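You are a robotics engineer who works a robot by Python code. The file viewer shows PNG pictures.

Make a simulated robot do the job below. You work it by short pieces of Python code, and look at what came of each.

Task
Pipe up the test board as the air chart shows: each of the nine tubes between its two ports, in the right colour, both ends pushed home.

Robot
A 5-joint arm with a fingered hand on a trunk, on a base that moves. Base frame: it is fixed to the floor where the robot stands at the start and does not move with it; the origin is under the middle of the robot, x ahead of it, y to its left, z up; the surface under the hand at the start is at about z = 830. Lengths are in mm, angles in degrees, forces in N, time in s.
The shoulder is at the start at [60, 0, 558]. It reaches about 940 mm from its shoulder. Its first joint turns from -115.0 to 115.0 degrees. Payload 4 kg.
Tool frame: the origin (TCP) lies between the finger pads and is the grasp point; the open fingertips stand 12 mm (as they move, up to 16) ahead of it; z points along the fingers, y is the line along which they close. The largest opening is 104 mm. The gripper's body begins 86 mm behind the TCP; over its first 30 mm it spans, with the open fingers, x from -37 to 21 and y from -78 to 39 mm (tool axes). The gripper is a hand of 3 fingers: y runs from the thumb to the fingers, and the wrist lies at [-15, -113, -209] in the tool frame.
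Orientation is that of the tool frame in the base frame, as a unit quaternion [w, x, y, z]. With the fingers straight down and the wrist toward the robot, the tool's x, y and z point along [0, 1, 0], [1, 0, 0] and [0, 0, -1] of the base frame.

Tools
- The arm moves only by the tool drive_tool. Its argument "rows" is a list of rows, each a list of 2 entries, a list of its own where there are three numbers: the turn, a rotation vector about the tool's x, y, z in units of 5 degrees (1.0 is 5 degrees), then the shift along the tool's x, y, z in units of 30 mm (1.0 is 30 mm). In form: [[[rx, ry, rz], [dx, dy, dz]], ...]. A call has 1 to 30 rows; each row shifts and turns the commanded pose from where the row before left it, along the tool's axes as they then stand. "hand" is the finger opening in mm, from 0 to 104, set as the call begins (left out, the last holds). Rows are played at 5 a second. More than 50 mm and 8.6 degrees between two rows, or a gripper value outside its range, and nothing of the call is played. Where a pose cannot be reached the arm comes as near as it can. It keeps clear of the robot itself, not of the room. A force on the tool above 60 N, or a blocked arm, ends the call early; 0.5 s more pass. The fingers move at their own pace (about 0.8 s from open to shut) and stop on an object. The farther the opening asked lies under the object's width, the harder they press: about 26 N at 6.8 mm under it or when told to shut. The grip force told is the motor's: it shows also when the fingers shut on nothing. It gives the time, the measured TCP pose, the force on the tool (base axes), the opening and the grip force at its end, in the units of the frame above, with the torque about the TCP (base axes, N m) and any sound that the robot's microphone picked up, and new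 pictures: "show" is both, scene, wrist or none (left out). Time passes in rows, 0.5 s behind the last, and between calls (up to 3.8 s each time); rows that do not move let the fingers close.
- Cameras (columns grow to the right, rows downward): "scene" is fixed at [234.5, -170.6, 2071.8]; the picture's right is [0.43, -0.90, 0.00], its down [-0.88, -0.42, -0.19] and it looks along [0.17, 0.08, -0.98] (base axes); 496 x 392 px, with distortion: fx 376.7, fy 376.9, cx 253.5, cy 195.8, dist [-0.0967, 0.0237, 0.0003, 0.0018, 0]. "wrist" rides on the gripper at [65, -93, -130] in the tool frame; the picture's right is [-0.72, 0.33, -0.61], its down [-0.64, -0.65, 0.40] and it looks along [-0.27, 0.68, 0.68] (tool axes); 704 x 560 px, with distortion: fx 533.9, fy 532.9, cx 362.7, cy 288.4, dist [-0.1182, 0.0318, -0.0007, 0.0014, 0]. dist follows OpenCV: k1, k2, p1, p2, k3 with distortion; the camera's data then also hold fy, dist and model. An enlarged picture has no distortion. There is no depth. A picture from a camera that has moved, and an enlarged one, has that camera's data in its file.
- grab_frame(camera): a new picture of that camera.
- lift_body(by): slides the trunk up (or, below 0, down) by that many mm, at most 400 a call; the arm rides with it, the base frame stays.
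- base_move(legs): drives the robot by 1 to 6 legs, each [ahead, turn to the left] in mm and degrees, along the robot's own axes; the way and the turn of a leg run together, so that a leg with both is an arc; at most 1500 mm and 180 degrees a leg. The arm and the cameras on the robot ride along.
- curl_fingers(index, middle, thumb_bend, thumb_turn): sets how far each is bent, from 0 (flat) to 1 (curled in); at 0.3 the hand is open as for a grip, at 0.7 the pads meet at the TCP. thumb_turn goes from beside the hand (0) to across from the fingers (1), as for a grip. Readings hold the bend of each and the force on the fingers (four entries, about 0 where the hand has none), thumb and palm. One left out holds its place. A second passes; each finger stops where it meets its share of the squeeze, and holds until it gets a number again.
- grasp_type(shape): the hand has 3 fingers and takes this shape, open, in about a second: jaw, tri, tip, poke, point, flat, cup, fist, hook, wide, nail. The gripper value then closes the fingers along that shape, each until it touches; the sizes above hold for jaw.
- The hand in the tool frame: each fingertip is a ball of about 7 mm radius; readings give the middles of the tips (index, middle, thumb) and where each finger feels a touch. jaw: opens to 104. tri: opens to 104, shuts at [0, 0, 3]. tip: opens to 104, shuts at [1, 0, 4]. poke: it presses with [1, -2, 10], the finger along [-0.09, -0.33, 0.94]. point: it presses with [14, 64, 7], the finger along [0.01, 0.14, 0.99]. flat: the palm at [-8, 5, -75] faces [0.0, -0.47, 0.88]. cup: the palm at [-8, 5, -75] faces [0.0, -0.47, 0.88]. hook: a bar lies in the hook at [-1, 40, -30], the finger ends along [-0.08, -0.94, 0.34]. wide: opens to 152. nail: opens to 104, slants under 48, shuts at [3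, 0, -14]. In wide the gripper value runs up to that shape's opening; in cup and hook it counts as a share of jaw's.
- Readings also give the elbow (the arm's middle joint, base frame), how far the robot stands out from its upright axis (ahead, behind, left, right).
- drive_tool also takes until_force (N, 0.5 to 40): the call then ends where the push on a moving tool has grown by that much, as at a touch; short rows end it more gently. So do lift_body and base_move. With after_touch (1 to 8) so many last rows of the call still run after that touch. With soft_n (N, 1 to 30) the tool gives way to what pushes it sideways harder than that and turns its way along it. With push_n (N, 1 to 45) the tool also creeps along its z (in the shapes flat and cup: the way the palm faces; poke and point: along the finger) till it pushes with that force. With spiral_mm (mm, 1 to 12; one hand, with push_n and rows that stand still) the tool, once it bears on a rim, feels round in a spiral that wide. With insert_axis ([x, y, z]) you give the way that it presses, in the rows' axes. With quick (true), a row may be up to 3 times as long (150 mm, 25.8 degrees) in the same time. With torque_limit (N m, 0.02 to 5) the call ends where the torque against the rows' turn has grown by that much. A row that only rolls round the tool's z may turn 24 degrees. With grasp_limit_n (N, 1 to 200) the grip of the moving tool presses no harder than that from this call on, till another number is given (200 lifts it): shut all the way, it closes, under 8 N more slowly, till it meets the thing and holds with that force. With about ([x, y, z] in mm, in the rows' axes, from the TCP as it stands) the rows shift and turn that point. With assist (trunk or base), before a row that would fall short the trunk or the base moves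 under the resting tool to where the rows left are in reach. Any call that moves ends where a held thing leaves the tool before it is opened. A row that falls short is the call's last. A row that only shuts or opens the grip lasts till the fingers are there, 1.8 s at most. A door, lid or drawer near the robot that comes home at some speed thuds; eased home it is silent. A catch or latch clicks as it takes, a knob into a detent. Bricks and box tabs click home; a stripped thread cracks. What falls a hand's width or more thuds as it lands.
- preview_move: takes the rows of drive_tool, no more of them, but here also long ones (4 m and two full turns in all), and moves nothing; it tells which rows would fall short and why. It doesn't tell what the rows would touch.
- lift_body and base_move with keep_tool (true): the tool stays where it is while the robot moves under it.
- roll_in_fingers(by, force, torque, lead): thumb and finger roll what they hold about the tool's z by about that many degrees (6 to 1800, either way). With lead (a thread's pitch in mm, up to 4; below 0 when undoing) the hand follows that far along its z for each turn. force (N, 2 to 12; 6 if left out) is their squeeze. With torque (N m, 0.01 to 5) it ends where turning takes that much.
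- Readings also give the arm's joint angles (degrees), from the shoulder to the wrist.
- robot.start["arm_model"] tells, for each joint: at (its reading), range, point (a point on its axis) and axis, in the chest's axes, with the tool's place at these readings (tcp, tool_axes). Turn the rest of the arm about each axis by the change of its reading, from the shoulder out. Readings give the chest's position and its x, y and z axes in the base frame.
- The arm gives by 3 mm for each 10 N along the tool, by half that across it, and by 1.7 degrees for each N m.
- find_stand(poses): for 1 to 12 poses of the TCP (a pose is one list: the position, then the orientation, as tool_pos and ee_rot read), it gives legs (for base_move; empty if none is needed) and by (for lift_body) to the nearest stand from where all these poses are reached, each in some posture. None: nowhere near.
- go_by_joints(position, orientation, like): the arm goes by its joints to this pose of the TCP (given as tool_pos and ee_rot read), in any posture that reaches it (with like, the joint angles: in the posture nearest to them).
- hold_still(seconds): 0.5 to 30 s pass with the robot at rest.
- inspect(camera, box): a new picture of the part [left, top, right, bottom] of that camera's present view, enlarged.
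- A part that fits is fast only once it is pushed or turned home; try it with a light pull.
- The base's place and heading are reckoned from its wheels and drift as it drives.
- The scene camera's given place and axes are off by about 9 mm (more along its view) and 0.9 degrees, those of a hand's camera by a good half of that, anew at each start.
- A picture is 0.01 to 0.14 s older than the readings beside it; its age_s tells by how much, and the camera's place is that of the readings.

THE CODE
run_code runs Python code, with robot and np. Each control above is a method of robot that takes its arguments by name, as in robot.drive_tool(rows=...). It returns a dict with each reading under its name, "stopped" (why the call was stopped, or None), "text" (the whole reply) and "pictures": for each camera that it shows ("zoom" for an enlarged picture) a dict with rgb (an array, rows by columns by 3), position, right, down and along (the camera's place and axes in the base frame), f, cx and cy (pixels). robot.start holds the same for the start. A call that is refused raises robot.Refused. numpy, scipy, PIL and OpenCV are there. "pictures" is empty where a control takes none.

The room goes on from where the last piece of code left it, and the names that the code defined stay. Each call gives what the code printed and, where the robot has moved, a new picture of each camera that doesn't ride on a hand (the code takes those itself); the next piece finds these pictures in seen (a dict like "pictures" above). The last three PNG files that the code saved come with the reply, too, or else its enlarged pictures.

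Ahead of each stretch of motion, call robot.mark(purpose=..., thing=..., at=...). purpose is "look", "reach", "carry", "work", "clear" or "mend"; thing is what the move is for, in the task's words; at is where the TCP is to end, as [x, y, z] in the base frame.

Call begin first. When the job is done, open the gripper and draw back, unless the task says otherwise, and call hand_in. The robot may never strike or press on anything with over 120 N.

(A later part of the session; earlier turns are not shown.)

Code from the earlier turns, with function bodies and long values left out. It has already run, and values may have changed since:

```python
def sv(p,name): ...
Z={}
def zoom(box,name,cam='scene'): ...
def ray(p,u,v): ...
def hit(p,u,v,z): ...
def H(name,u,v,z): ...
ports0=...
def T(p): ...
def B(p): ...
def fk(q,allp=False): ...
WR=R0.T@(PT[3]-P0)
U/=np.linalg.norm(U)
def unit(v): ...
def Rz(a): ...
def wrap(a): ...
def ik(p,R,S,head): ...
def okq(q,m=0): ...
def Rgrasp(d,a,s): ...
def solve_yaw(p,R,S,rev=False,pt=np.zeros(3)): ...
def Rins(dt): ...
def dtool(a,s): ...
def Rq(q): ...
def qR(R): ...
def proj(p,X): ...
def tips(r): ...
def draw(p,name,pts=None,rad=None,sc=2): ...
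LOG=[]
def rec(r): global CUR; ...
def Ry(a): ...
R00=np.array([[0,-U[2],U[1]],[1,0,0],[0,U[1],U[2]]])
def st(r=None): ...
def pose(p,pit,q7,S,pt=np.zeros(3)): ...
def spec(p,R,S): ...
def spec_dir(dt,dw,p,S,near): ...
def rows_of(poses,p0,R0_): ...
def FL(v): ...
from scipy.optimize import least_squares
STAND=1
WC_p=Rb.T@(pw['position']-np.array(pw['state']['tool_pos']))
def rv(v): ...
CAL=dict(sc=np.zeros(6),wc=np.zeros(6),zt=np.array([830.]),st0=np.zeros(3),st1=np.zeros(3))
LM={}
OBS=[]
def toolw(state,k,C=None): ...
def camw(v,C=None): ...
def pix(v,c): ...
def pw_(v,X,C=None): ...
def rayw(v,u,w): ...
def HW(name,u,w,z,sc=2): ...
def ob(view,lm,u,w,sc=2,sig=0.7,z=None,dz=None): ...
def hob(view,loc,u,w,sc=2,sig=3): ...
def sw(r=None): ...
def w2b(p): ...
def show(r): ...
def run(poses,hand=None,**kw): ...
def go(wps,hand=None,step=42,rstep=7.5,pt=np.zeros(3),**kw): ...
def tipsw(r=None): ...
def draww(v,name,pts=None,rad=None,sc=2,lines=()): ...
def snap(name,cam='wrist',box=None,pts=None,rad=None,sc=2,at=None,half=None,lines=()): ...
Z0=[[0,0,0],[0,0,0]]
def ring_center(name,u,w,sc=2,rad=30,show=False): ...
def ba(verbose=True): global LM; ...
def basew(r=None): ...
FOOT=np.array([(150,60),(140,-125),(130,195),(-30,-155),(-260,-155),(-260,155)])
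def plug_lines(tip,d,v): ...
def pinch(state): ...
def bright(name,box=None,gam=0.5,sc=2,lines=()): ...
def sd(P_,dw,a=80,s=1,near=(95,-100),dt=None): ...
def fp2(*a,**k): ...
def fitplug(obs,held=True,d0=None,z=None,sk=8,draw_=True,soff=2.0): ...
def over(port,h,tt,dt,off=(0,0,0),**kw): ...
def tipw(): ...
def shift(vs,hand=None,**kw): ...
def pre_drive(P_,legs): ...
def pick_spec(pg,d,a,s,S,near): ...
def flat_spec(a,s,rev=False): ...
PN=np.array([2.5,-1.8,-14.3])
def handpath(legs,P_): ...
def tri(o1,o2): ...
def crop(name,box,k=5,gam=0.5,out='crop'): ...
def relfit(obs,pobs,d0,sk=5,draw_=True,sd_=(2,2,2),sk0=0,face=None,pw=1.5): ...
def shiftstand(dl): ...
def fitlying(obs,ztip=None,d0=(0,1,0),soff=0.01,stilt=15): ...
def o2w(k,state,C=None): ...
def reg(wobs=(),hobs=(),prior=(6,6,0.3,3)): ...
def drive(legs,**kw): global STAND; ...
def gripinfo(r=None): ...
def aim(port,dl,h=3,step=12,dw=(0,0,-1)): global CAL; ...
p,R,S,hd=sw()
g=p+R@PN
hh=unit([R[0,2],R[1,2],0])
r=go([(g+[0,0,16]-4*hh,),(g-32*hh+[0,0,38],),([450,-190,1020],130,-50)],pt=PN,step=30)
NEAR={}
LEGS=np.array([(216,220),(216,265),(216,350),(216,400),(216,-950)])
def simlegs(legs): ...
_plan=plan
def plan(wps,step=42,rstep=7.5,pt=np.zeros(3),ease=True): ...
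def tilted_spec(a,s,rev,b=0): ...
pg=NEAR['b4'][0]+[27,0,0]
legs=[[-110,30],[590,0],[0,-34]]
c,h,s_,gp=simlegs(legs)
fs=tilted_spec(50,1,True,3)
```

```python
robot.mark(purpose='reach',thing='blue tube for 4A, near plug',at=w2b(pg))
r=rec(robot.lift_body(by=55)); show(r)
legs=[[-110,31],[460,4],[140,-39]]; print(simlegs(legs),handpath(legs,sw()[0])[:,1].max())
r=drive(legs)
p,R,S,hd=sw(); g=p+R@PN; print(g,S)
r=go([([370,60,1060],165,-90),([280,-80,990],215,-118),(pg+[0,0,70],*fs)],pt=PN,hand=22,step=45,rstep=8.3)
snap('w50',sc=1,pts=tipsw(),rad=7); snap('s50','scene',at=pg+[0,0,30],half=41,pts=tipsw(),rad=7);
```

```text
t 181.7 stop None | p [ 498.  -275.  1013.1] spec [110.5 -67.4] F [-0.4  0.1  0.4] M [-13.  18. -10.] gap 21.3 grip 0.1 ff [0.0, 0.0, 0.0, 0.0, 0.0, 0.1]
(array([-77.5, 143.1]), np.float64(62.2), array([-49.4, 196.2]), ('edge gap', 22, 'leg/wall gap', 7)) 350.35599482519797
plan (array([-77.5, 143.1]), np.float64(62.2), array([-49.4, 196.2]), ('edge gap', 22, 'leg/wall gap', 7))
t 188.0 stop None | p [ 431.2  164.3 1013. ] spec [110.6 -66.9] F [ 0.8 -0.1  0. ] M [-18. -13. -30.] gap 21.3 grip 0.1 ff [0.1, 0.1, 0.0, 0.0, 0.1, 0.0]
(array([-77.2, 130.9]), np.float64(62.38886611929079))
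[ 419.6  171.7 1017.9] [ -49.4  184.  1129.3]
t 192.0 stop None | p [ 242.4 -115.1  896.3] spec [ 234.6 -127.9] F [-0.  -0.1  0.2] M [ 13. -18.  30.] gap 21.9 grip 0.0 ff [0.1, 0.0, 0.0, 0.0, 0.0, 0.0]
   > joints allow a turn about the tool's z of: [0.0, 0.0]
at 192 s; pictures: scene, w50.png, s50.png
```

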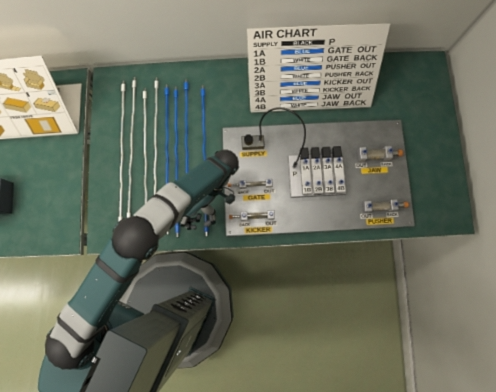

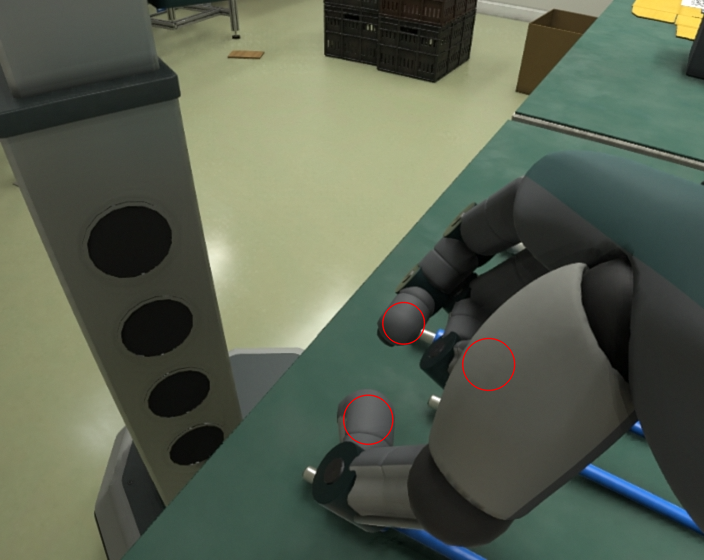

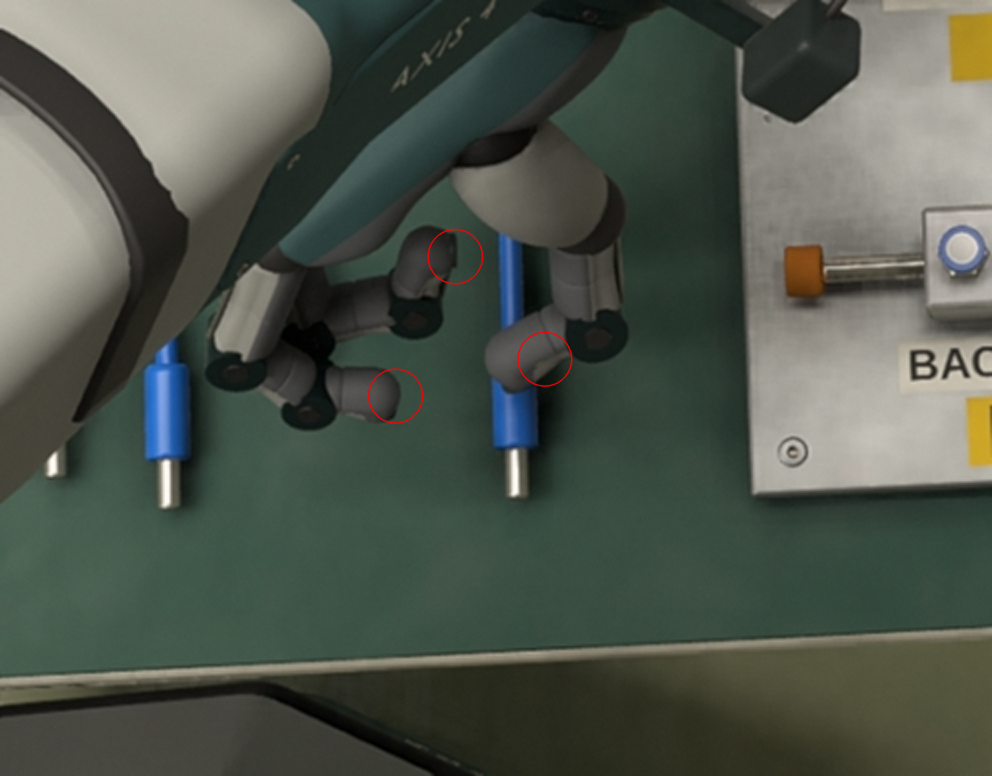

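```python
reg([('w50',NEAR['b4'][0],306,474,1),('w50',NEAR['b3'][0],431,402,1)],[('s50',0,374,394),('s50',2,517,360),('s50',1,427,255)],prior=(8,8,0.3,3))
pg=NEAR['b4'][0]+[28.5,0,0]
r=go([(pg+[0,0,30],*fs),(pg+[0,0,12],*fs)],pt=PN,step=30)
tt=PN
def down_to(zc,f=4,xy=None):
    p,R,S,hd=sw(); g=p+R@PN; v=np.r_[(xy[:2]-g[:2]) if xy is not None else [0,0],0]; n=max(2,int(np.ceil((g[2]-zc)/3)))
    return shift([v+[0,0,(zc-g[2])*i/n] for i in range(1,n+1)],until_force=f)
r=down_to(831,4,pg); print(tipsw(),pg)
snap('w51',at=pg,sc=1); snap('s51','scene',at=pg,half=30,pts=tipsw(),rad=7);
```

```text
reg: hand moved by [0.5 6.7 1.8] stand [-1.6 -3.6 -1.2  0.7] res [ 1.5 -0.9  0.1 -0.2 -2.   0.1  0.2 -0.8  0.2 -0.1]
t 193.4 stop None | p [ 247.4 -115.8  836.8] spec [ 234.8 -128.1] F [ 0.  -0.6  1.1] M [  4. -14.   0.] gap 21.9 grip 0.0 ff [0.1, 0.2, 0.0, 0.0, 0.0, 0.1]
   > joints allow a turn about the tool's z of: [0.0, 0.0]
t 195.0 stop stopped in row 6: the force on the tool changed by as much as was asked; the commanded pose now lies on the row's line, as far along as the tool got | p [ 245.  -113.7  827.3] spec [ 234.6 -128.2] F [-0.   1.4  2.3] M [-24. -44.   0.] gap 21.9 grip 0.0 ff [0.0, 0.0, 0.0, 0.0, 2.3, 0.0]
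   > touch: [-, -, [-1.5, -21.1, -6.1]]
   > joints allow a turn about the tool's z of: [0.0, 0.0]
   > stopped in row 6: the force on the tool changed by as much as was asked; the commanded pose now lies on the row's line, as far along as the tool got
[[ 249.1  -93.2  840.5]
 [ 282.3 -112.2  857.8]
 [ 255.9 -131.3  840. ]] [ 253.  -116.5  837. ]
at 195 s; pictures: scene, w51.png, s51.png
```

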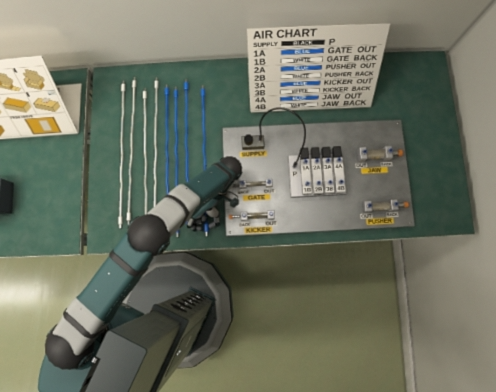

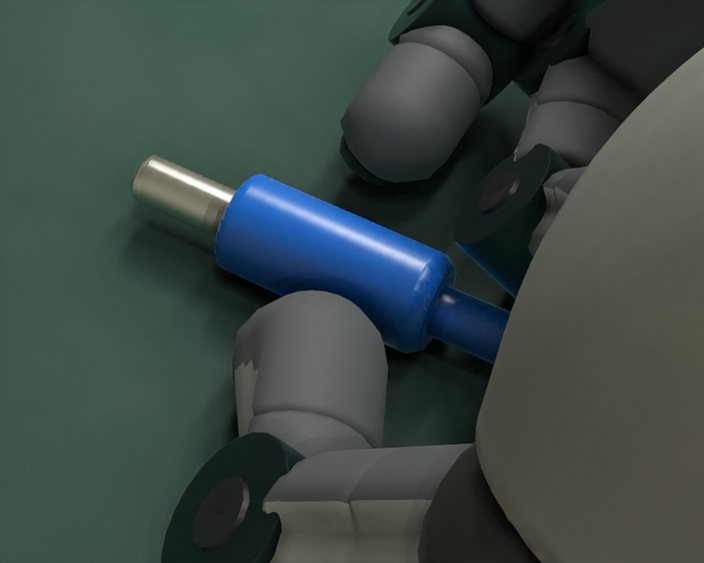

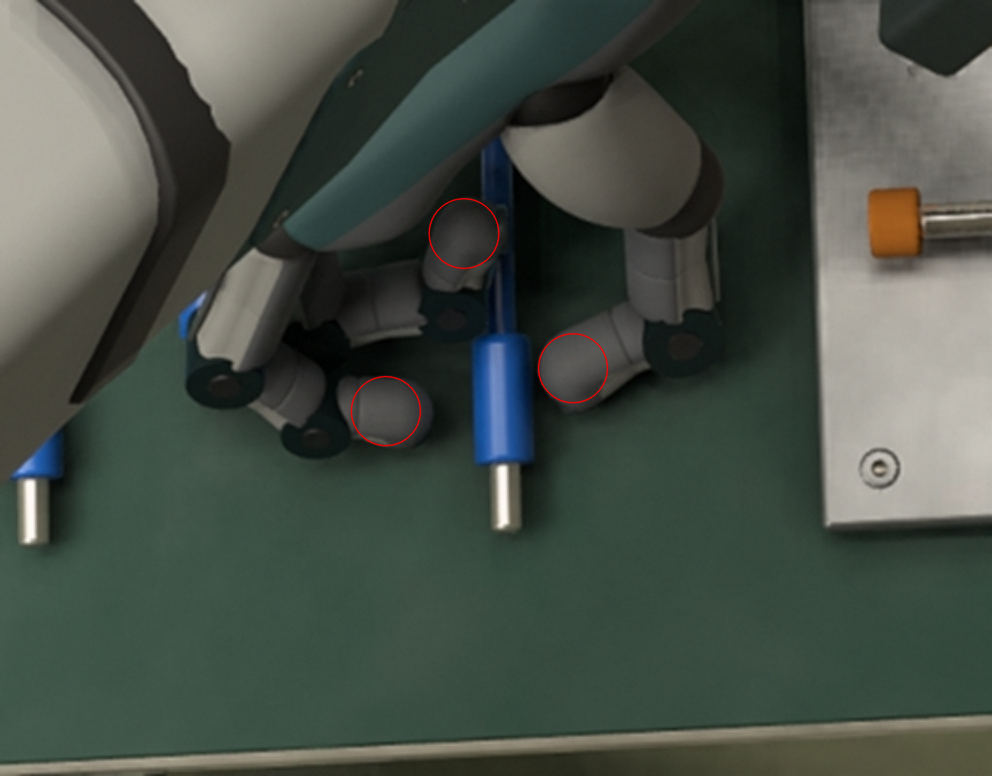

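```python
def close_grip(v=(0,0,0),press=4):
    v=np.array(v,float)
    r=shift([v+[0,0,-press/2],v+[0,0,-press]])
    r=rec(robot.drive_tool(rows=[Z0]*2,hand=0,grasp_limit_n=200)); gripinfo()
    for i in range(3):
        if r['grip_force']>24 and min(r['finger forces'][0],r['finger forces'][4])>18: break
        r=rec(robot.hold_still(seconds=0.5)); gripinfo()
    return r
r=close_grip([0,-3.3,0]); show(r)
snap('w52',at=pg,sc=1);
```

```text
t 195.9 stop None | p [ 245.5 -117.   826.8] spec [ 234.5 -127.9] F [0.4 3.2 7.7] M [-132.  -76.   20.] gap 23.7 grip 0.0 ff [0.3, 0.0, 0.1, 0.0, 7.0, 0.0]
   > touch: [-, -, [-1.0, -18.7, -8.6]]
   > joints allow a turn about the tool's z of: [0.0, 0.0]
197.0 gap 7.5 grip 26.4 ff 15.2 15.4 balls 23.3 touch-centre [0.1 0.7 4.3]
197.5 gap 5.7 grip 25.9 ff 25.9 27.8 balls 21.8 touch-centre [ 2.  -0.3  4.8]
t 197.5 stop None | p [ 244.5 -119.6  826.2] spec [ 234.6 -128.2] F [ 0.4 -0.5  6.3] M [ -6. -53. -20.] gap 5.7 grip 25.9 ff [25.9, 0.1, 0.0, 0.1, 27.8, 0.0]
   > mean force: [0.96, 0.14, 7.16]
   > touch: [[5.9, 4.2, -8.5], -, [3.9, -7.5, -11.0]]
at 198 s; pictures: scene, w52.png
```

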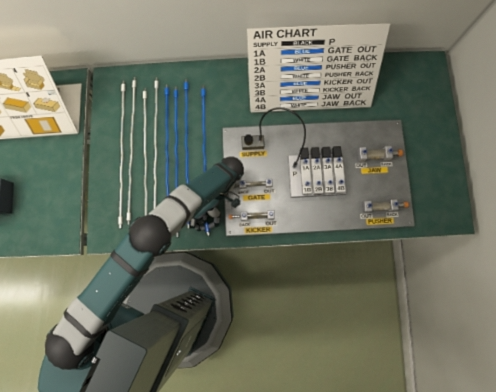

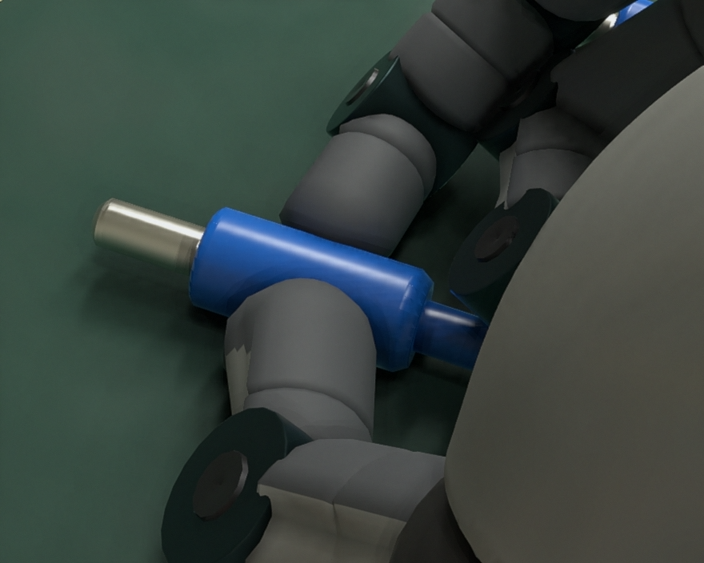

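```python
def holding(r=None):
    r=r or CUR; return min(r['finger forces'][0],r['finger forces'][4])>5
robot.mark(purpose='carry',thing='blue tube, first plug to port 4A',at=w2b([442,-558,912]))
p,R,S,hd=sw(); g=p+R@PN
legsM=[[-140,32],[-400,-8]]; print(simlegs(legsM)); Pm=pre_drive([445,-190,1345],legsM); print(Pm,handpath(legsM,Pm))
wps=[(g+[0,0,30],*fs),([300,-117,1000],200,-128),([400,-117,1200],145,-130),([460,-90,1335],115,-132),(Pm,110,-132)]
for w in wps: pp,RR=pose(np.array(w[0],float),w[1],w[2],S,PN); print(ik(pp,RR,S,hd)[0],'plug',RR@dtool(52,1),'gravity in tool',RR.T@[0,0,-1],'cam',pp+RR@WC_p)
```

```text
(array([-102.1, -397. ]), np.float64(86.4), array([ -98.4, -337.1]), ('edge gap', 88, 'leg/wall gap', 11))
[ 507.   104.5 1345. ] [[ 470.2  201.  1345. ]
 [ 408.2  283.7 1345. ]
 [ 434.9   47.5 1345. ]
 [ 445.  -190.1 1345. ]]
[ 104.    68.9   64.8  100.9 -128. ] plug [-1.  -0.2  0. ] gravity in tool [-0.6 -0.1  0.8] cam [ 294.6 -212.5  995.2]
[  99.8   35.4   90.    74.5 -128. ] plug [-0.9 -0.3 -0.3] gravity in tool [-0.3  0.4  0.9] cam [ 279.1 -151.6 1156.9]
[  93.4    4.9  105.1   35.  -130. ] plug [-0.4 -0.7 -0.6] gravity in tool [0.4 0.8 0.4] cam [ 271.5  -88.6 1294.4]
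[  88.1   -2.4  106.1   11.3 -132. ] plug [-0.1 -0.9 -0.5] gravity in tool [ 0.7  0.7 -0. ] cam [ 301.8  -62.1 1355.7]
[  67.9   -6.5  111.7    4.8 -132. ] plug [ 0.3 -0.8 -0.5] gravity in tool [ 0.7  0.7 -0.1] cam [ 347.6   76.3 1352.1]
at 198 s; pictures: none, as the robot has not moved
```

```python
r=go(wps,pt=PN,step=42,rstep=8.3); gripinfo()
g=sw()[0]+sw()[1]@PN
snap('w53',at=g,sc=1); snap('s53','scene',box=[0,20,280,250]);
```

```text
t 202.4 stop None | p [ 520.3  101.1 1343.4] spec [ 110.2 -132.2] F [-0.9 -0.1  0.2] M [-26.  14.  30.] gap 3.8 grip 17.2 ff [24.1, 0.1, 0.0, 0.0, 21.6, 0.0]
   > touch: [[2.5, 3.7, -11.3], -, [3.9, -6.8, -11.0]]
   > joints allow a turn about the tool's z of: [0.0, 0.0]
202.4 gap 3.8 grip 17.2 ff 24.1 21.6 balls 19.8 touch-centre [0.1 0.8 2.9]
at 203 s; pictures: scene, w53.png, s53.png
```

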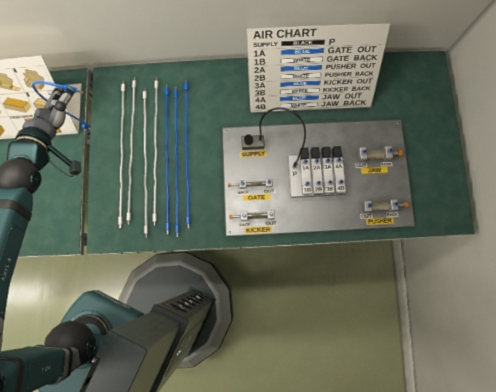

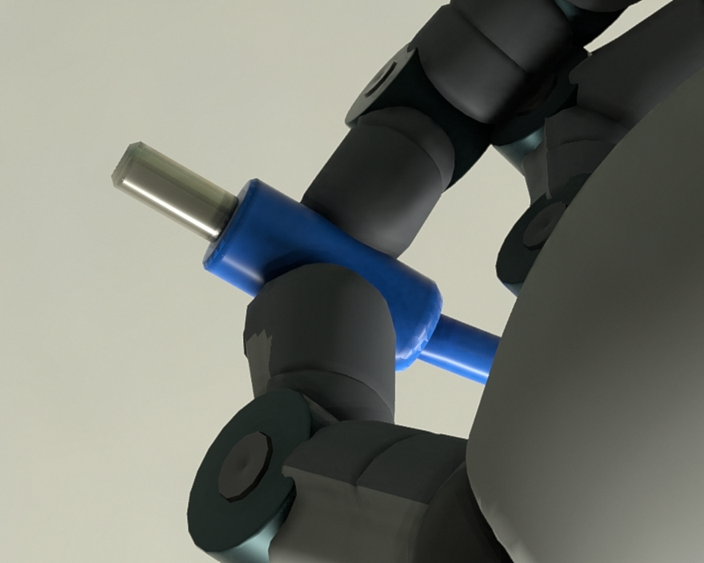

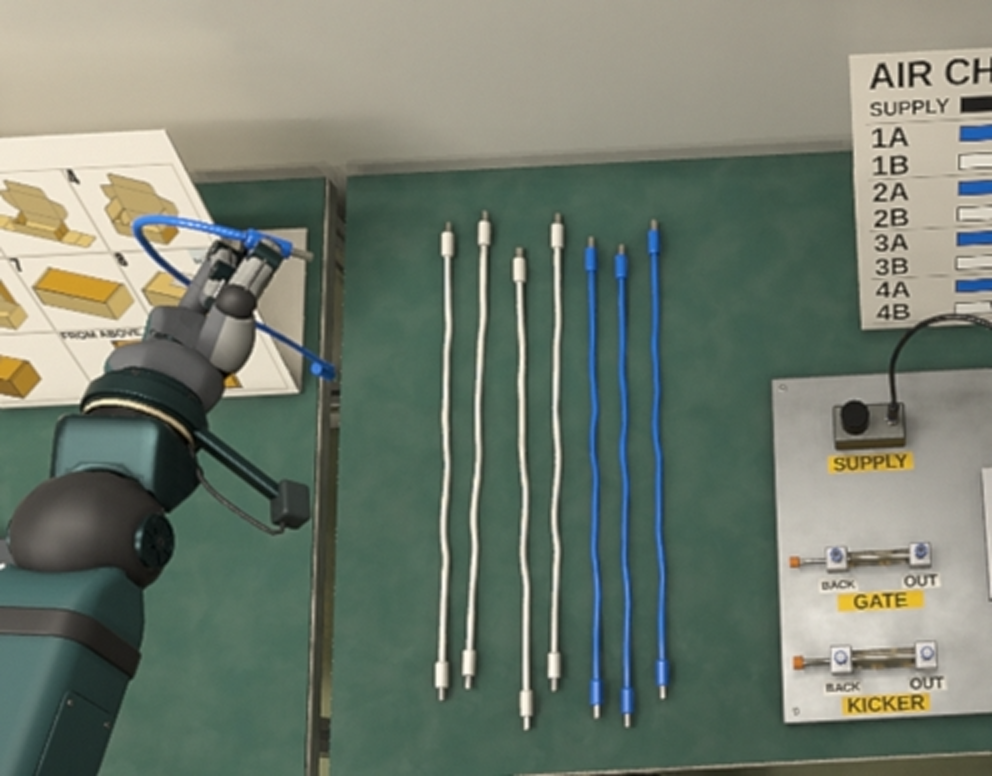

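```python
r=drive(legsM); gripinfo()
g=sw()[0]+sw()[1]@PN
snap('w54',at=g,sc=1); snap('s54','scene',box=[100,50,300,208]);
```

```text
plan (array([-102.1, -397. ]), np.float64(86.4), array([ -98.3, -337.2]), ('edge gap', 88, 'leg/wall gap', 11))
t 210.9 stop None | p [ 463.8 -184.  1342.9] spec [ 110.1 -132.1] F [-0.1 -0.  -0.6] M [-24. -44.  50.] gap 3.9 grip 11.9 ff [12.3, 0.1, 0.0, 0.0, 11.4, 0.0]
   > touch: [[-0.4, 3.1, -9.0], -, [1.3, -6.9, -11.8]]
(array([ -99.2, -393.5]), np.float64(86.37834015821274))
210.9 gap 3.9 grip 11.9 ff 12.3 11.4 balls 19.6 touch-centre [-1.7  0.3  4.2]
at 211 s; pictures: scene, w54.png, s54.png
```

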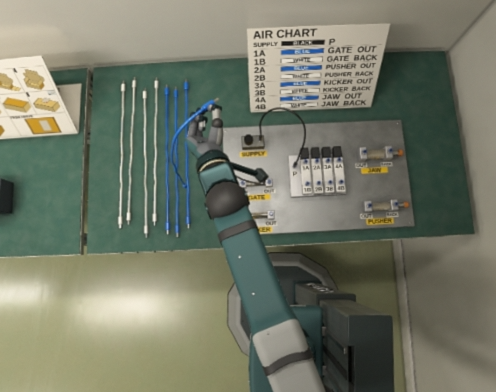

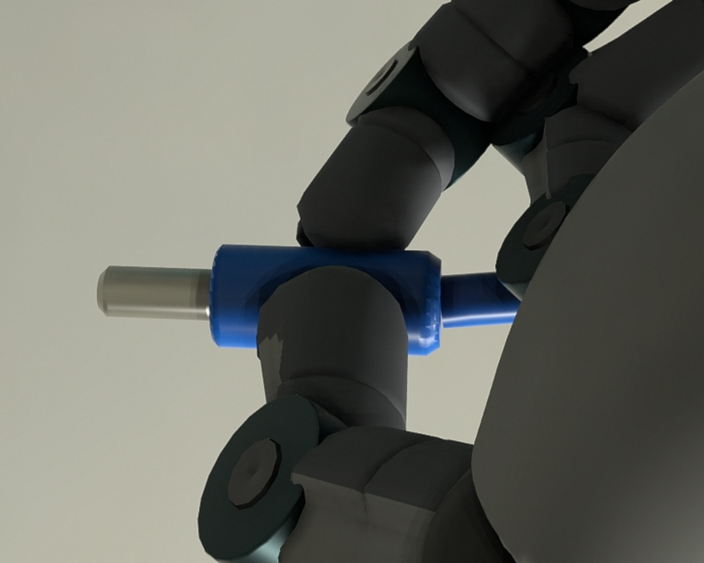

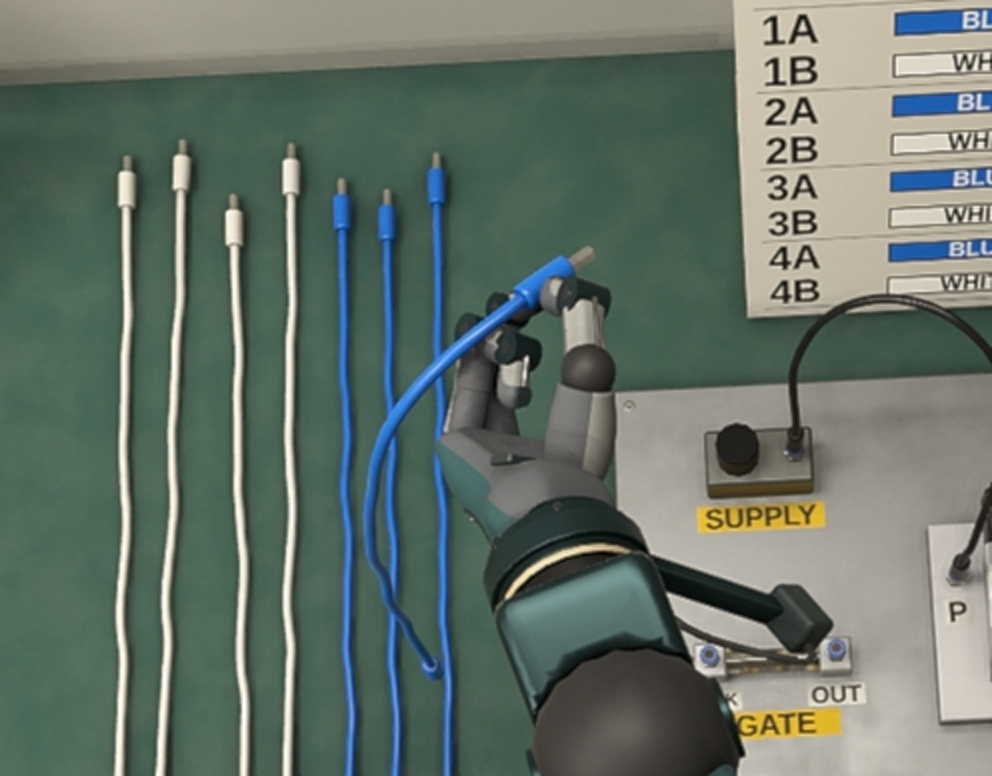

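```python
print('free end',HW('s54',432,668,880))
tt,dt=fitplug([('w54',0,101,292,1),('w54',14,216,296,1),('w54',40,436,305,1),('s54',0,591,251,2),('s54',40,520,298,2)],draw_=False,soff=4)
def onray(k,z):
    vn,u,w=ports0[k]; o=[o for o in OBS if o[0]==vn and o[1]==k][0]; o_,d_=rayw(Z[vn],o[2],o[3]); return o_+d_*(z-o_[2])/d_[2]
for k in ('A1','A2','A3','A4','B1','B2','B3','B4'): LM[k]=onray(k,899)
for k,z in dict(GB=878,GO=878,KB=882,KO=882,JO=895,JB=895,PO=888,PB=888).items(): LM[k]=onray(k,z)
print({k:LM[k] for k in ports0})
A=LM['A4']
wps=[sd([535,-240,1280],[0.6,-0.75,-0.2],dt=dt,near=(110,-132)),sd([460,-340,1170],[0.3,-0.85,-0.4],dt=dt,near=(110,-120)),sd([420,-480,1060],[0.1,-0.7,-0.7],dt=dt),sd(A+[-2,-8,75],[0,-0.2,-1],dt=dt),sd(A+[0,0,25],[0,0,-1],dt=dt,near=(120,-60))]
print(wps)
r=go(wps,pt=tt,step=38,rstep=8); gripinfo()
def look(n,port,half=140,gam=0.75):
    p,R,S,hd=sw(); g=p+R@PN
    snap('w%s'%n,at=0.58*g+0.42*LM[port],half=half,sc=None); bright('w%s'%n,sc=1,gam=gam); snap('s%s'%n,'scene',at=g,half=30)
look(55,'A4',150)
```

```text
free end [386.2 -55.5 880. ]
fit cost 2.0 tip [ 470.5 -206.2 1336.2] d [ 61. -75. -25.] tilt from down 75.7 az -50.7 scene off [-2.4 -2.9] scale 1.001
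  in tool: tip [20.4 -9.3  9.1] a 45.4 skew -13.5 pinch from tip 28.8
{'P': array([ 436.2, -415.6,  874.2]), 'A1': array([ 442.1, -449.5,  899. ]), 'A2': array([ 442.1, -485.7,  899. ]), 'A3': array([ 442.1, -521.9,  899. ]), 'A4': array([ 442.2, -558.1,  899. ]), 'B1': array([ 369.8, -449.4,  899. ]), 'B2': array([ 369.8, -485.6,  899. ]), 'B3': array([ 369.8, -521.8,  899. ]), 'B4': array([ 369.8, -558. ,  899. ]), 'GB': array([ 386.6, -242.7,  878. ]), 'GO': array([ 386.6, -329.1,  878. ]), 'KB': array([ 281.1, -242.5,  882. ]), 'KO': array([ 281., -329.,  882.]), 'JO': array([ 466.9, -645.5,  895. ]), 'JB': array([ 466.9, -732.4,  895. ]), 'PO': array([ 290.7, -645.2,  888. ]), 'PB': array([ 290.6, -732. ,  888. ]), 'S': array([ 527.5, -308.6,  887.6])}
[(array([ 535., -240., 1280.]), np.float64(81.28246678339619), np.float64(-122.14901741868825)), (array([ 460., -340., 1170.]), np.float64(115.66703962074061), np.float64(-123.01363760783003)), (array([ 420., -480., 1060.]), np.float64(103.88720931255747), np.float64(-96.13475697481977)), (array([ 440.2, -566.1,  974. ]), np.float64(110.22514833566123), np.float64(-60.765148793379396)), (array([ 442.2, -558.1,  924. ]), np.float64(113.9177727690073), np.float64(-49.22387998390192))]
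t 216.0 stop stopped in row 19: the held thing left the tool; the commanded pose is now the measured one | p [ 430.1 -501.6 1056. ] spec [104.6 -86.7] F [-0.1  0.2  0.2] M [14.  4.  0.] gap 0.0 grip 17.6 ff [0.0, 0.1, 0.1, 0.0, 0.0, 0.0]
   > joints allow a turn about the tool's z of: [10.0, -10.0]
   > heard: thud
   > stopped in row 19: the held thing left the tool; the commanded pose is now the measured one
216.0 gap 0.0 grip 17.6 ff 0.0 0.0 balls 8.8
at 216 s; pictures: scene, w55b.png, s55.png
```

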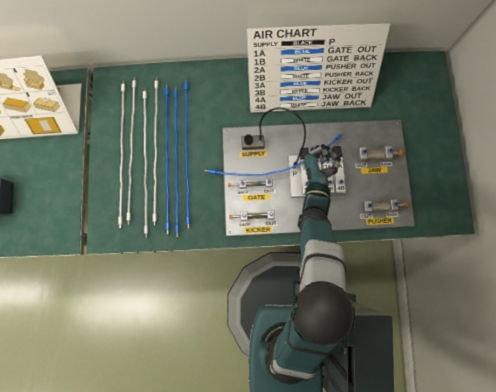

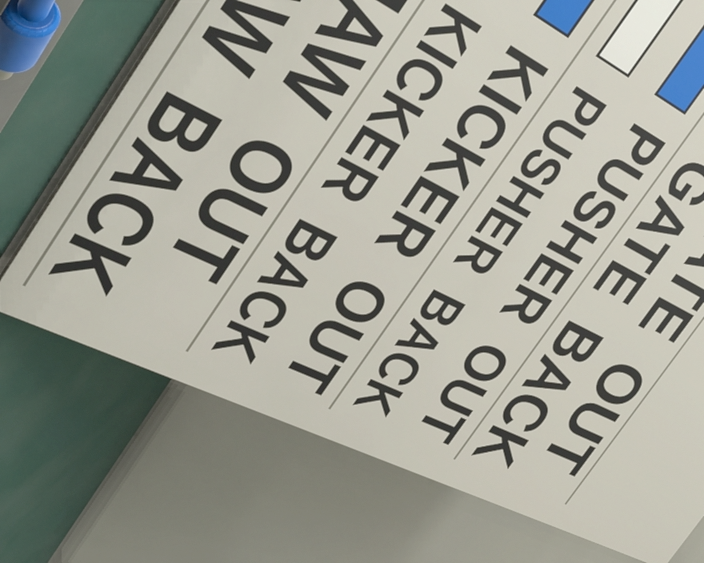

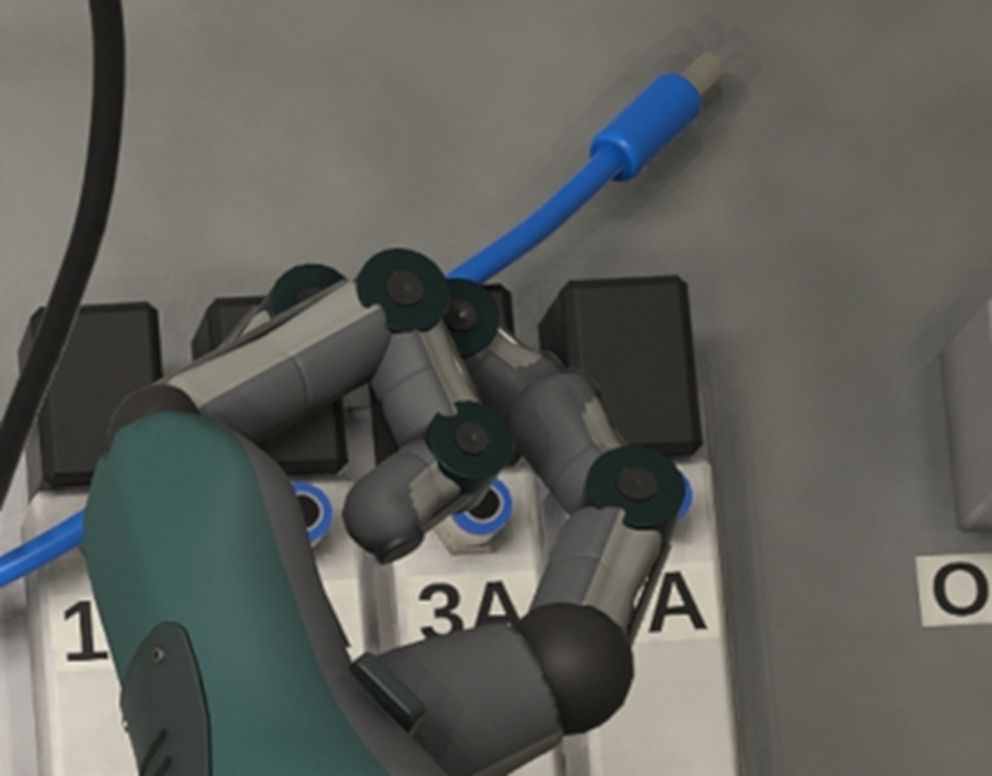

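```python
snap('s56','scene',box=[190,95,365,233]); snap('s56p','scene',at=np.array([435,-150,840.]),half=30);
for l in LOG:
    if 195<l['clock']: print(l['clock'],l['finger_gap'],l['grip_force'],l['finger forces'][0],l['fingertips'][0],l['fingertips'][2],l.get('touch'))
```

```text
195.9 23.7 0.0 0.3 [2.0, 20.2, -14.2] [3.4, -16.5, -16.7] [None, None, [-1.0, -18.7, -8.6]]
197.0 7.5 26.4 15.2 [2.6, 9.3, -14.0] [3.6, -13.8, -16.5] [[4.0, 6.4, -8.7], None, [2.5, -9.6, -13.2]]
197.5 5.7 25.9 25.9 [3.1, 9.4, -13.2] [2.7, -12.2, -15.8] [[5.9, 4.2, -8.5], None, [3.9, -7.5, -11.0]]
202.4 3.8 17.2 24.1 [2.9, 7.5, -13.2] [3.3, -12.2, -15.0] [[2.5, 3.7, -11.3], None, [3.9, -6.8, -11.0]]
210.9 3.9 11.9 12.3 [2.9, 7.5, -13.2] [1.3, -11.8, -16.0] [[-0.4, 3.1, -9.0], None, [1.3, -6.9, -11.8]]
216.0 0.0 17.6 0.0 [3.7, 1.4, -14.1] [1.3, -6.9, -15.8] None
at 219 s; pictures: s56.png, s56p.png
```

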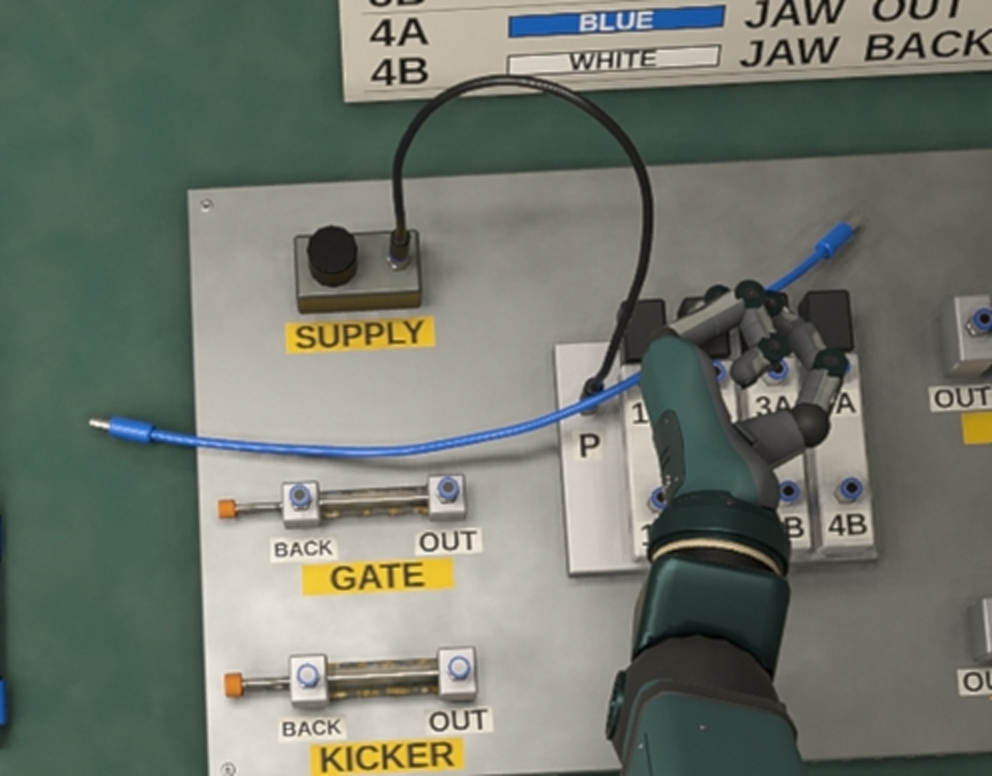

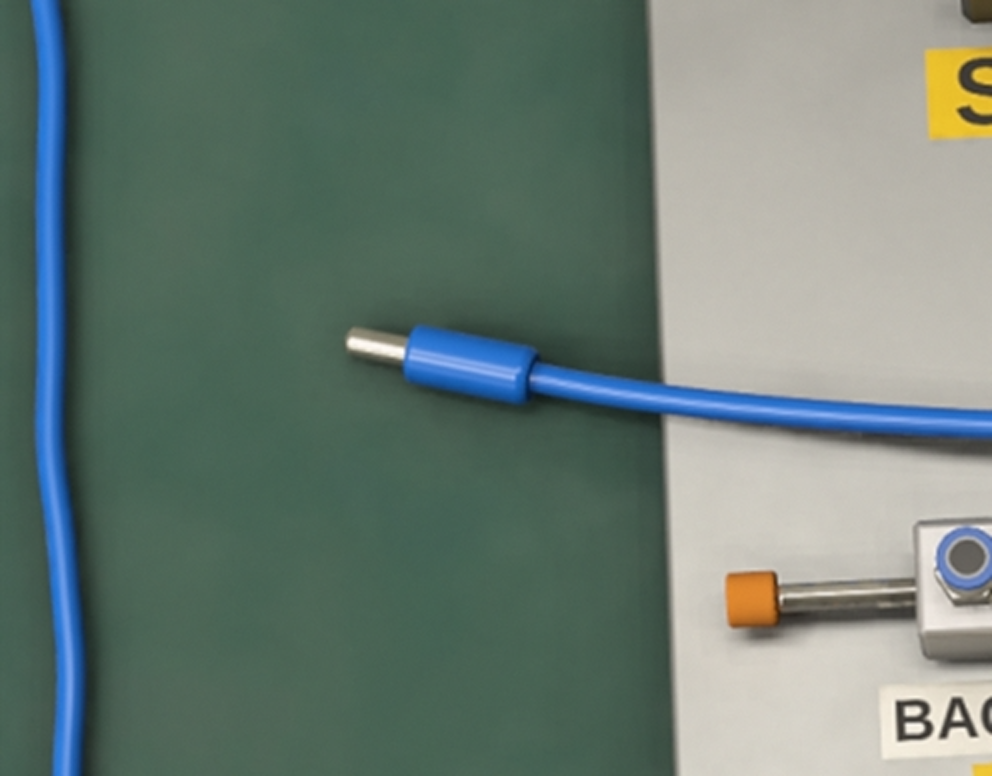

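```python
ZB=838.
tip,d=fitlying([('s55',0,714,61,2),('s55',14,683,91,2),('s55',40,613,160,2)],ZB,(0.7,-0.6,-0.35),stilt=60)
pg=tip-28*d
def grasp_opts(pg,d,S_,h,s,As=(35,40,45,50,55,60),near=None,rev=False):
    for a in As:
        n0=near or flat_spec(a,s,rev); v=spec_dir(dtool(a,s),d,pg,S_,n0); pp,RR=pose(pg,v[0],v[1],S_,PN)
        print(a,'spec',np.array(v),'y tilt %.1f'%np.degrees(np.arcsin(RR[2,1])),'q',ik(pp,RR,S_,h)[0],'cam',pp+RR@WC_p,'wrist',pp+RR@WR)
for legs in ([[-280,0]],[[-200,0]]):
    c,h,s_,gp=simlegs(legs); print(c,h,s_,gp); grasp_opts(pg,d,np.r_[s_,1130],h,-1,near=(145,-60))
```

```text
cost 2.9 tip [ 552.6 -593.1  841. ] az -46.7 elev -20.0 centre [ 535.2 -574.7  850.3] woff [ 0. -0. -0.]
[-118.1 -672.5] 86.4 [-114.4 -612.6] ('edge gap', 132, 'leg/wall gap', 38)
35 spec [134.8 -53.4   0. ] y tilt -4.9 q [ 81.9  52.2  95.2 -12.7 -53.4] cam [ 389.9 -548.1  918.7] wrist [ 397.6 -572.6 1029.5]
40 spec [145.3 -56.5   0. ] y tilt -14.1 q [ 81.8  53.4  87.4   4.5 -56.5] cam [ 403.2 -550.2  942.4] wrist [ 431.6 -568.5 1051. ]
45 spec [153.6 -57.3   0. ] y tilt -20.3 q [ 81.7  55.9  79.5  18.2 -57.3] cam [ 417.3 -550.   959.8] wrist [ 461.2 -565.7 1063.5]
50 spec [160.9 -57.2   0. ] y tilt -25.3 q [ 81.8  59.2  71.1  30.6 -57.2] cam [ 432.2 -548.7  973.6] wrist [ 489.  -563.5 1071. ]
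55 spec [167.7 -56.6   0. ] y tilt -29.6 q [ 81.8  63.5  61.6  42.7 -56.6] cam [ 447.9 -546.7  984.7] wrist [ 515.6 -561.7 1074.8]
60 spec [174.2 -55.5   0. ] y tilt -33.6 q [ 81.8  69.1  50.2  54.9 -55.5] cam [ 464.2 -544.3  993.4] wrist [ 541.4 -560.2 1075.4]
[-113.1 -592.6] 86.4 [-109.4 -532.7] ('edge gap', 132, 'leg/wall gap', 117)
35 spec [145.8 -68.5   0. ] y tilt -19.5 q [ 88.3  52.8  88.9   4.  -68.5] cam [ 402.3 -547.2  940.2] wrist [ 432.  -550.9 1049.9]
40 spec [152.1 -67.9   0. ] y tilt -23.0 q [ 88.3  54.4  83.2  14.4 -67.9] cam [ 413.1 -547.   954.3] wrist [ 454.6 -551.8 1060.1]
45 spec [158.1 -67.    0. ] y tilt -26.2 q [ 88.4  56.7  76.8  24.5 -67. ] cam [ 425.  -546.3  966.6] wrist [ 477.1 -553.  1067.5]
50 spec [163.8 -65.7   0. ] y tilt -29.1 q [ 88.4  59.7  69.7  34.4 -65.7] cam [ 437.8 -545.4  977.3] wrist [ 499.6 -554.4 1072.3]
55 spec [169.5 -64.2   0. ] y tilt -31.9 q [ 88.5  63.5  61.7  44.3 -64.2] cam [ 451.4 -544.3  986.4] wrist [ 522.  -555.9 1074.8]
60 spec [175.  -62.6   0. ] y tilt -34.6 q [ 88.6  68.2  52.1  54.7 -62.6] cam [ 465.8 -543.   993.9] wrist [ 544.2 -557.5 1075.1]
at 219 s; pictures: none, as the robot has not moved
```

```python
def best_spec(pg,d,s,a0,near,S_=None,wa=5,wsk=6,wy=5,y0=0):
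    S_=sw()[2] if S_ is None else S_
    def parts(v):
        RR=pose(pg,v[0],v[1],S_,PN)[1]; q=RR.T@d; return np.degrees(np.arctan2(s*q[0],q[2])),np.degrees(np.arcsin(q[1])),np.degrees(np.arcsin(RR[2,1]))
    o=least_squares(lambda v:(np.array(parts(v))-[a0,0,y0])/[wa,wsk,wy],near); pp,RR=pose(pg,*o.x,S_,PN)
    print('spec',o.x,'a, skew, y tilt',np.array(parts(o.x)),'q',ik(pp,RR,S_,sw()[3])[0],'cam',pp+RR@WC_p,'wrist',pp+RR@WR); return tuple(o.x)
robot.mark(purpose='mend',thing='blue tube: pick up the dropped plug',at=w2b(pg))
r=drive([[-275,1]])
fs=best_spec(pg,d,-1,44,(145,-60))
r=go([([480,-660,1010],130,-70),(pg+[0,0,50],*fs)],pt=PN,hand=22,step=40)
snap('w57',sc=1,pts=np.r_[tipsw(),[LM[k] for k in('A4','A3','JO')]],rad=[7,7,7,0,0,0]); snap('s57','scene',at=pg+[0,0,30],half=35,pts=tipsw(),rad=7);
```

```text
plan (array([-115.4, -667.6]), np.float64(87.4), array([-112.7, -607.7]), ('edge gap', 132, 'leg/wall gap', 42))
t 221.2 stop None | p [ 417.3 -768.5 1055.7] spec [104.6 -86.7] F [ 0.6 -0.2  0. ] M [ 22. -23.  30.] gap 0.0 grip 25.9 ff [0.0, 0.0, 0.0, 0.0, 0.1, 0.0]
(array([-113.5, -667.5]), np.float64(87.1726746104483))
spec [135.1 -44.2] a, skew, y tilt [40.5  6.  -1.3] q [ 83.6  51.9  95.7 -12.5 -44.2] cam [ 394.9 -537.8  924.3] wrist [ 400.2 -575.5 1031.5]
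t 223.6 stop None | p [ 543.5 -579.9  889.6] spec [135.  -44.3] F [ 0.3  0.5 -0.2] M [-28. -30.  20.] gap 22.3 grip 0.1 ff [0.1, 0.0, 0.0, 0.1, 0.0, 0.1]
   > joints allow a turn about the tool's z of: [0.0, 0.0]
at 224 s; pictures: scene, w57.png, s57.png
```

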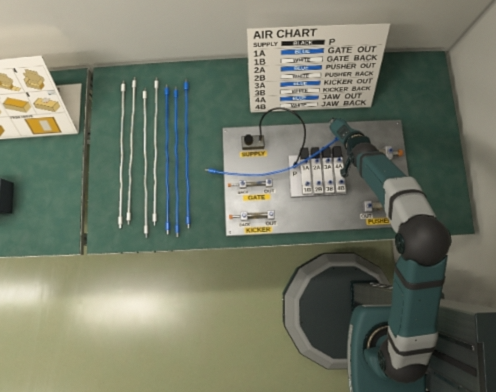

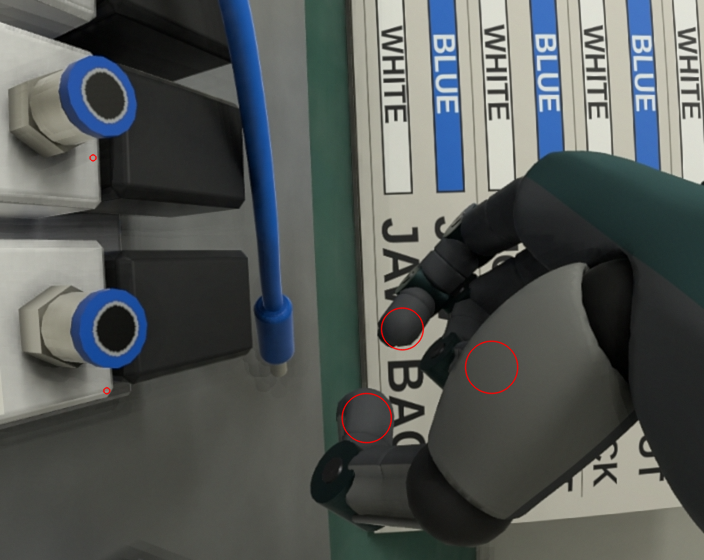

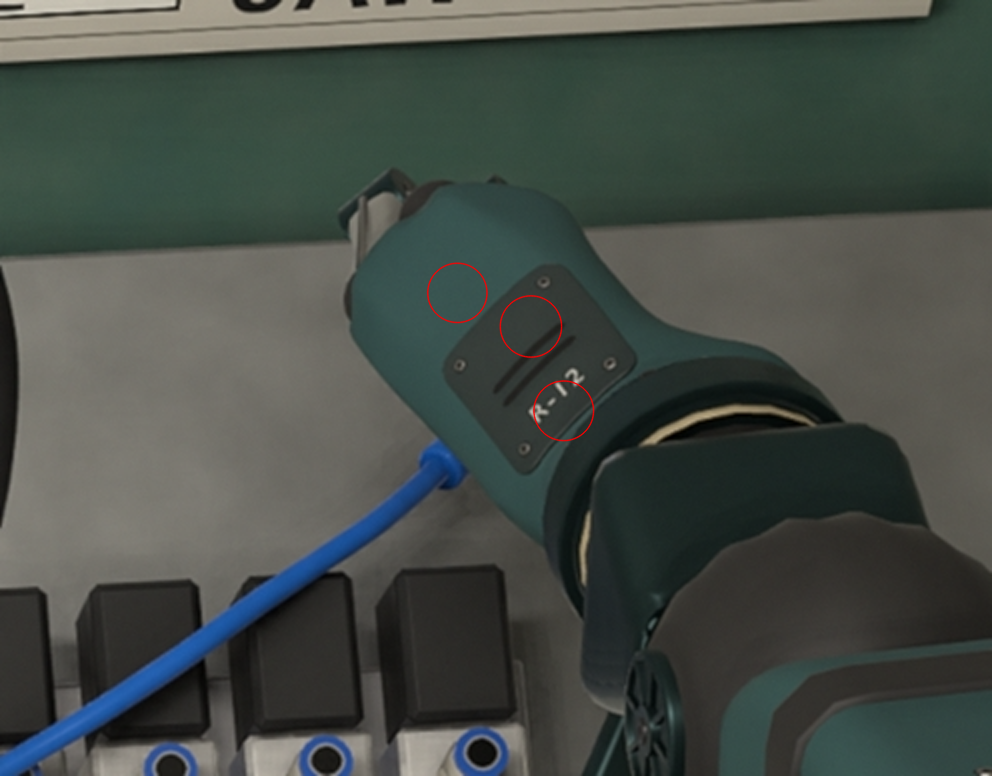

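```python
reg([('w57','A4',117,327,1),('w57','A3',105,95,1),('w57',tip,279,372,1),('w57',tip-40*d,273,311,1)],prior=(12,12,0.4,3))
snap('w57p',at=pg,half=70,sc=1,lines=plug_lines(tip,d,Z['w57']));
```

```text
reg: hand moved by [ -1.2 -11.5  -4.7] stand [-20.7  -1.5  -2.3  -4. ] res [ 3.3  1.9  1.8 -2.7 -2.4  1.1 -9.2  0.8]
at 224 s; pictures: w57p.png
```

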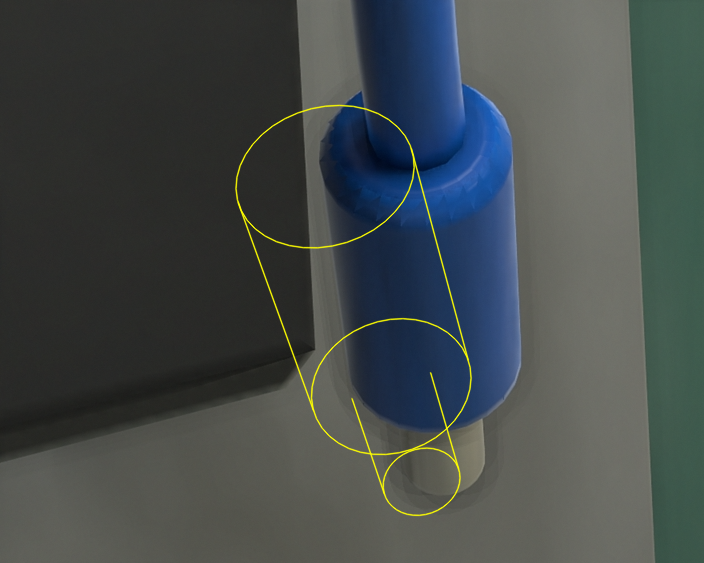

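```python
c4=ring_center('w57',117,327,1,36); c3=ring_center('w57',105,95,1,40); print(c4,c3)
CAL['st%d'%STAND][3]=0
reg([('w57','A4',c4[0],c4[1],1),('w57','A3',c3[0],c3[1],1)],prior=(6,12,0.4,1.5))
tip,d=fitlying([('w57p',0,451,466,1),('w57p',14,435,362,1),('w57p',40,415,148,1),('s57',40,442,464,2),('s56',40,823,249,2),('s56',0,859,218,2)],ZB,(0.7,-0.6,-0.35),stilt=60,soff=1.5)
snap('w57p',at=pg,half=70,sc=1,lines=plug_lines(tip,d,Z['w57']));
```

```text
(115.31567764282227, 328.25726318359375, array([46. , 55.2])) (104.19936752319336, 95.13312149047852, array([43. , 58.8]))
reg: hand moved by [-1.2  0.1 -0.6] stand [-21.7  -3.4  -2.1  -0.6] res [ 0.7 -0.2 -0.7  0.2]
cost 11.4 tip [ 549.6 -592.8  841.4] az -49.8 elev -24.5 centre [ 533.7 -574.   852.6] woff [3.4 0.9 4.6]
at 224 s; pictures: w57p.png
```

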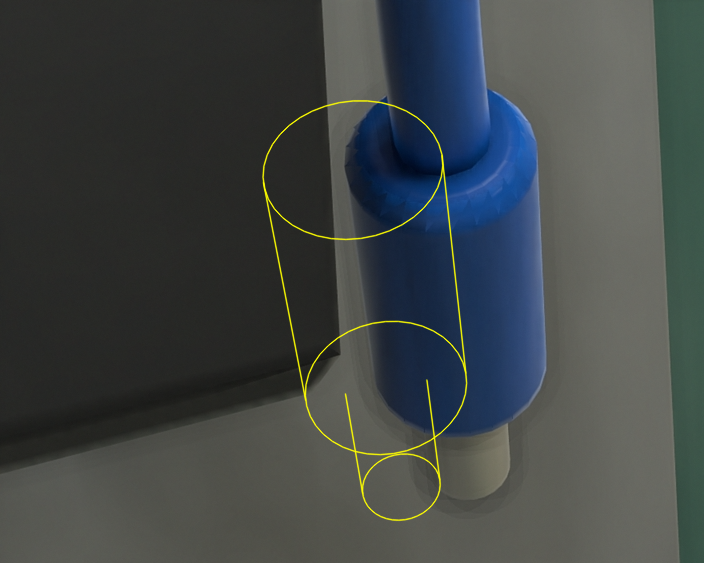

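```python
tip,d=fitlying([('w57p',0,472,470,1),('w57p',14,460,368,1),('w57p',40,440,158,1),('s57',40,442,464,2),('s56',40,823,249,2),('s56',0,859,218,2)],None,(0.7,-0.6,-0.35),stilt=60,soff=0.3)
draww(Z['w57p'],'w57p',sc=1,lines=plug_lines(tip,d,Z['w57']))
pg=tip-28*d; fs=best_spec(pg,d,-1,44,fs)
```

```text
cost 3.7 tip [ 546.8 -590.   850.4] az -47.8 elev -25.8 centre [ 530.4 -572.   862.1] woff [ 0.  -0.3  0.1]
spec [137.3 -39.2] a, skew, y tilt [38.8  8.2 -1.3] q [ 82.8  49.9  95.3  -7.9 -39.2] cam [ 396.  -530.5  944.2] wrist [ 403.  -574.8 1048.7]
at 224 s; pictures: w57p.png
```

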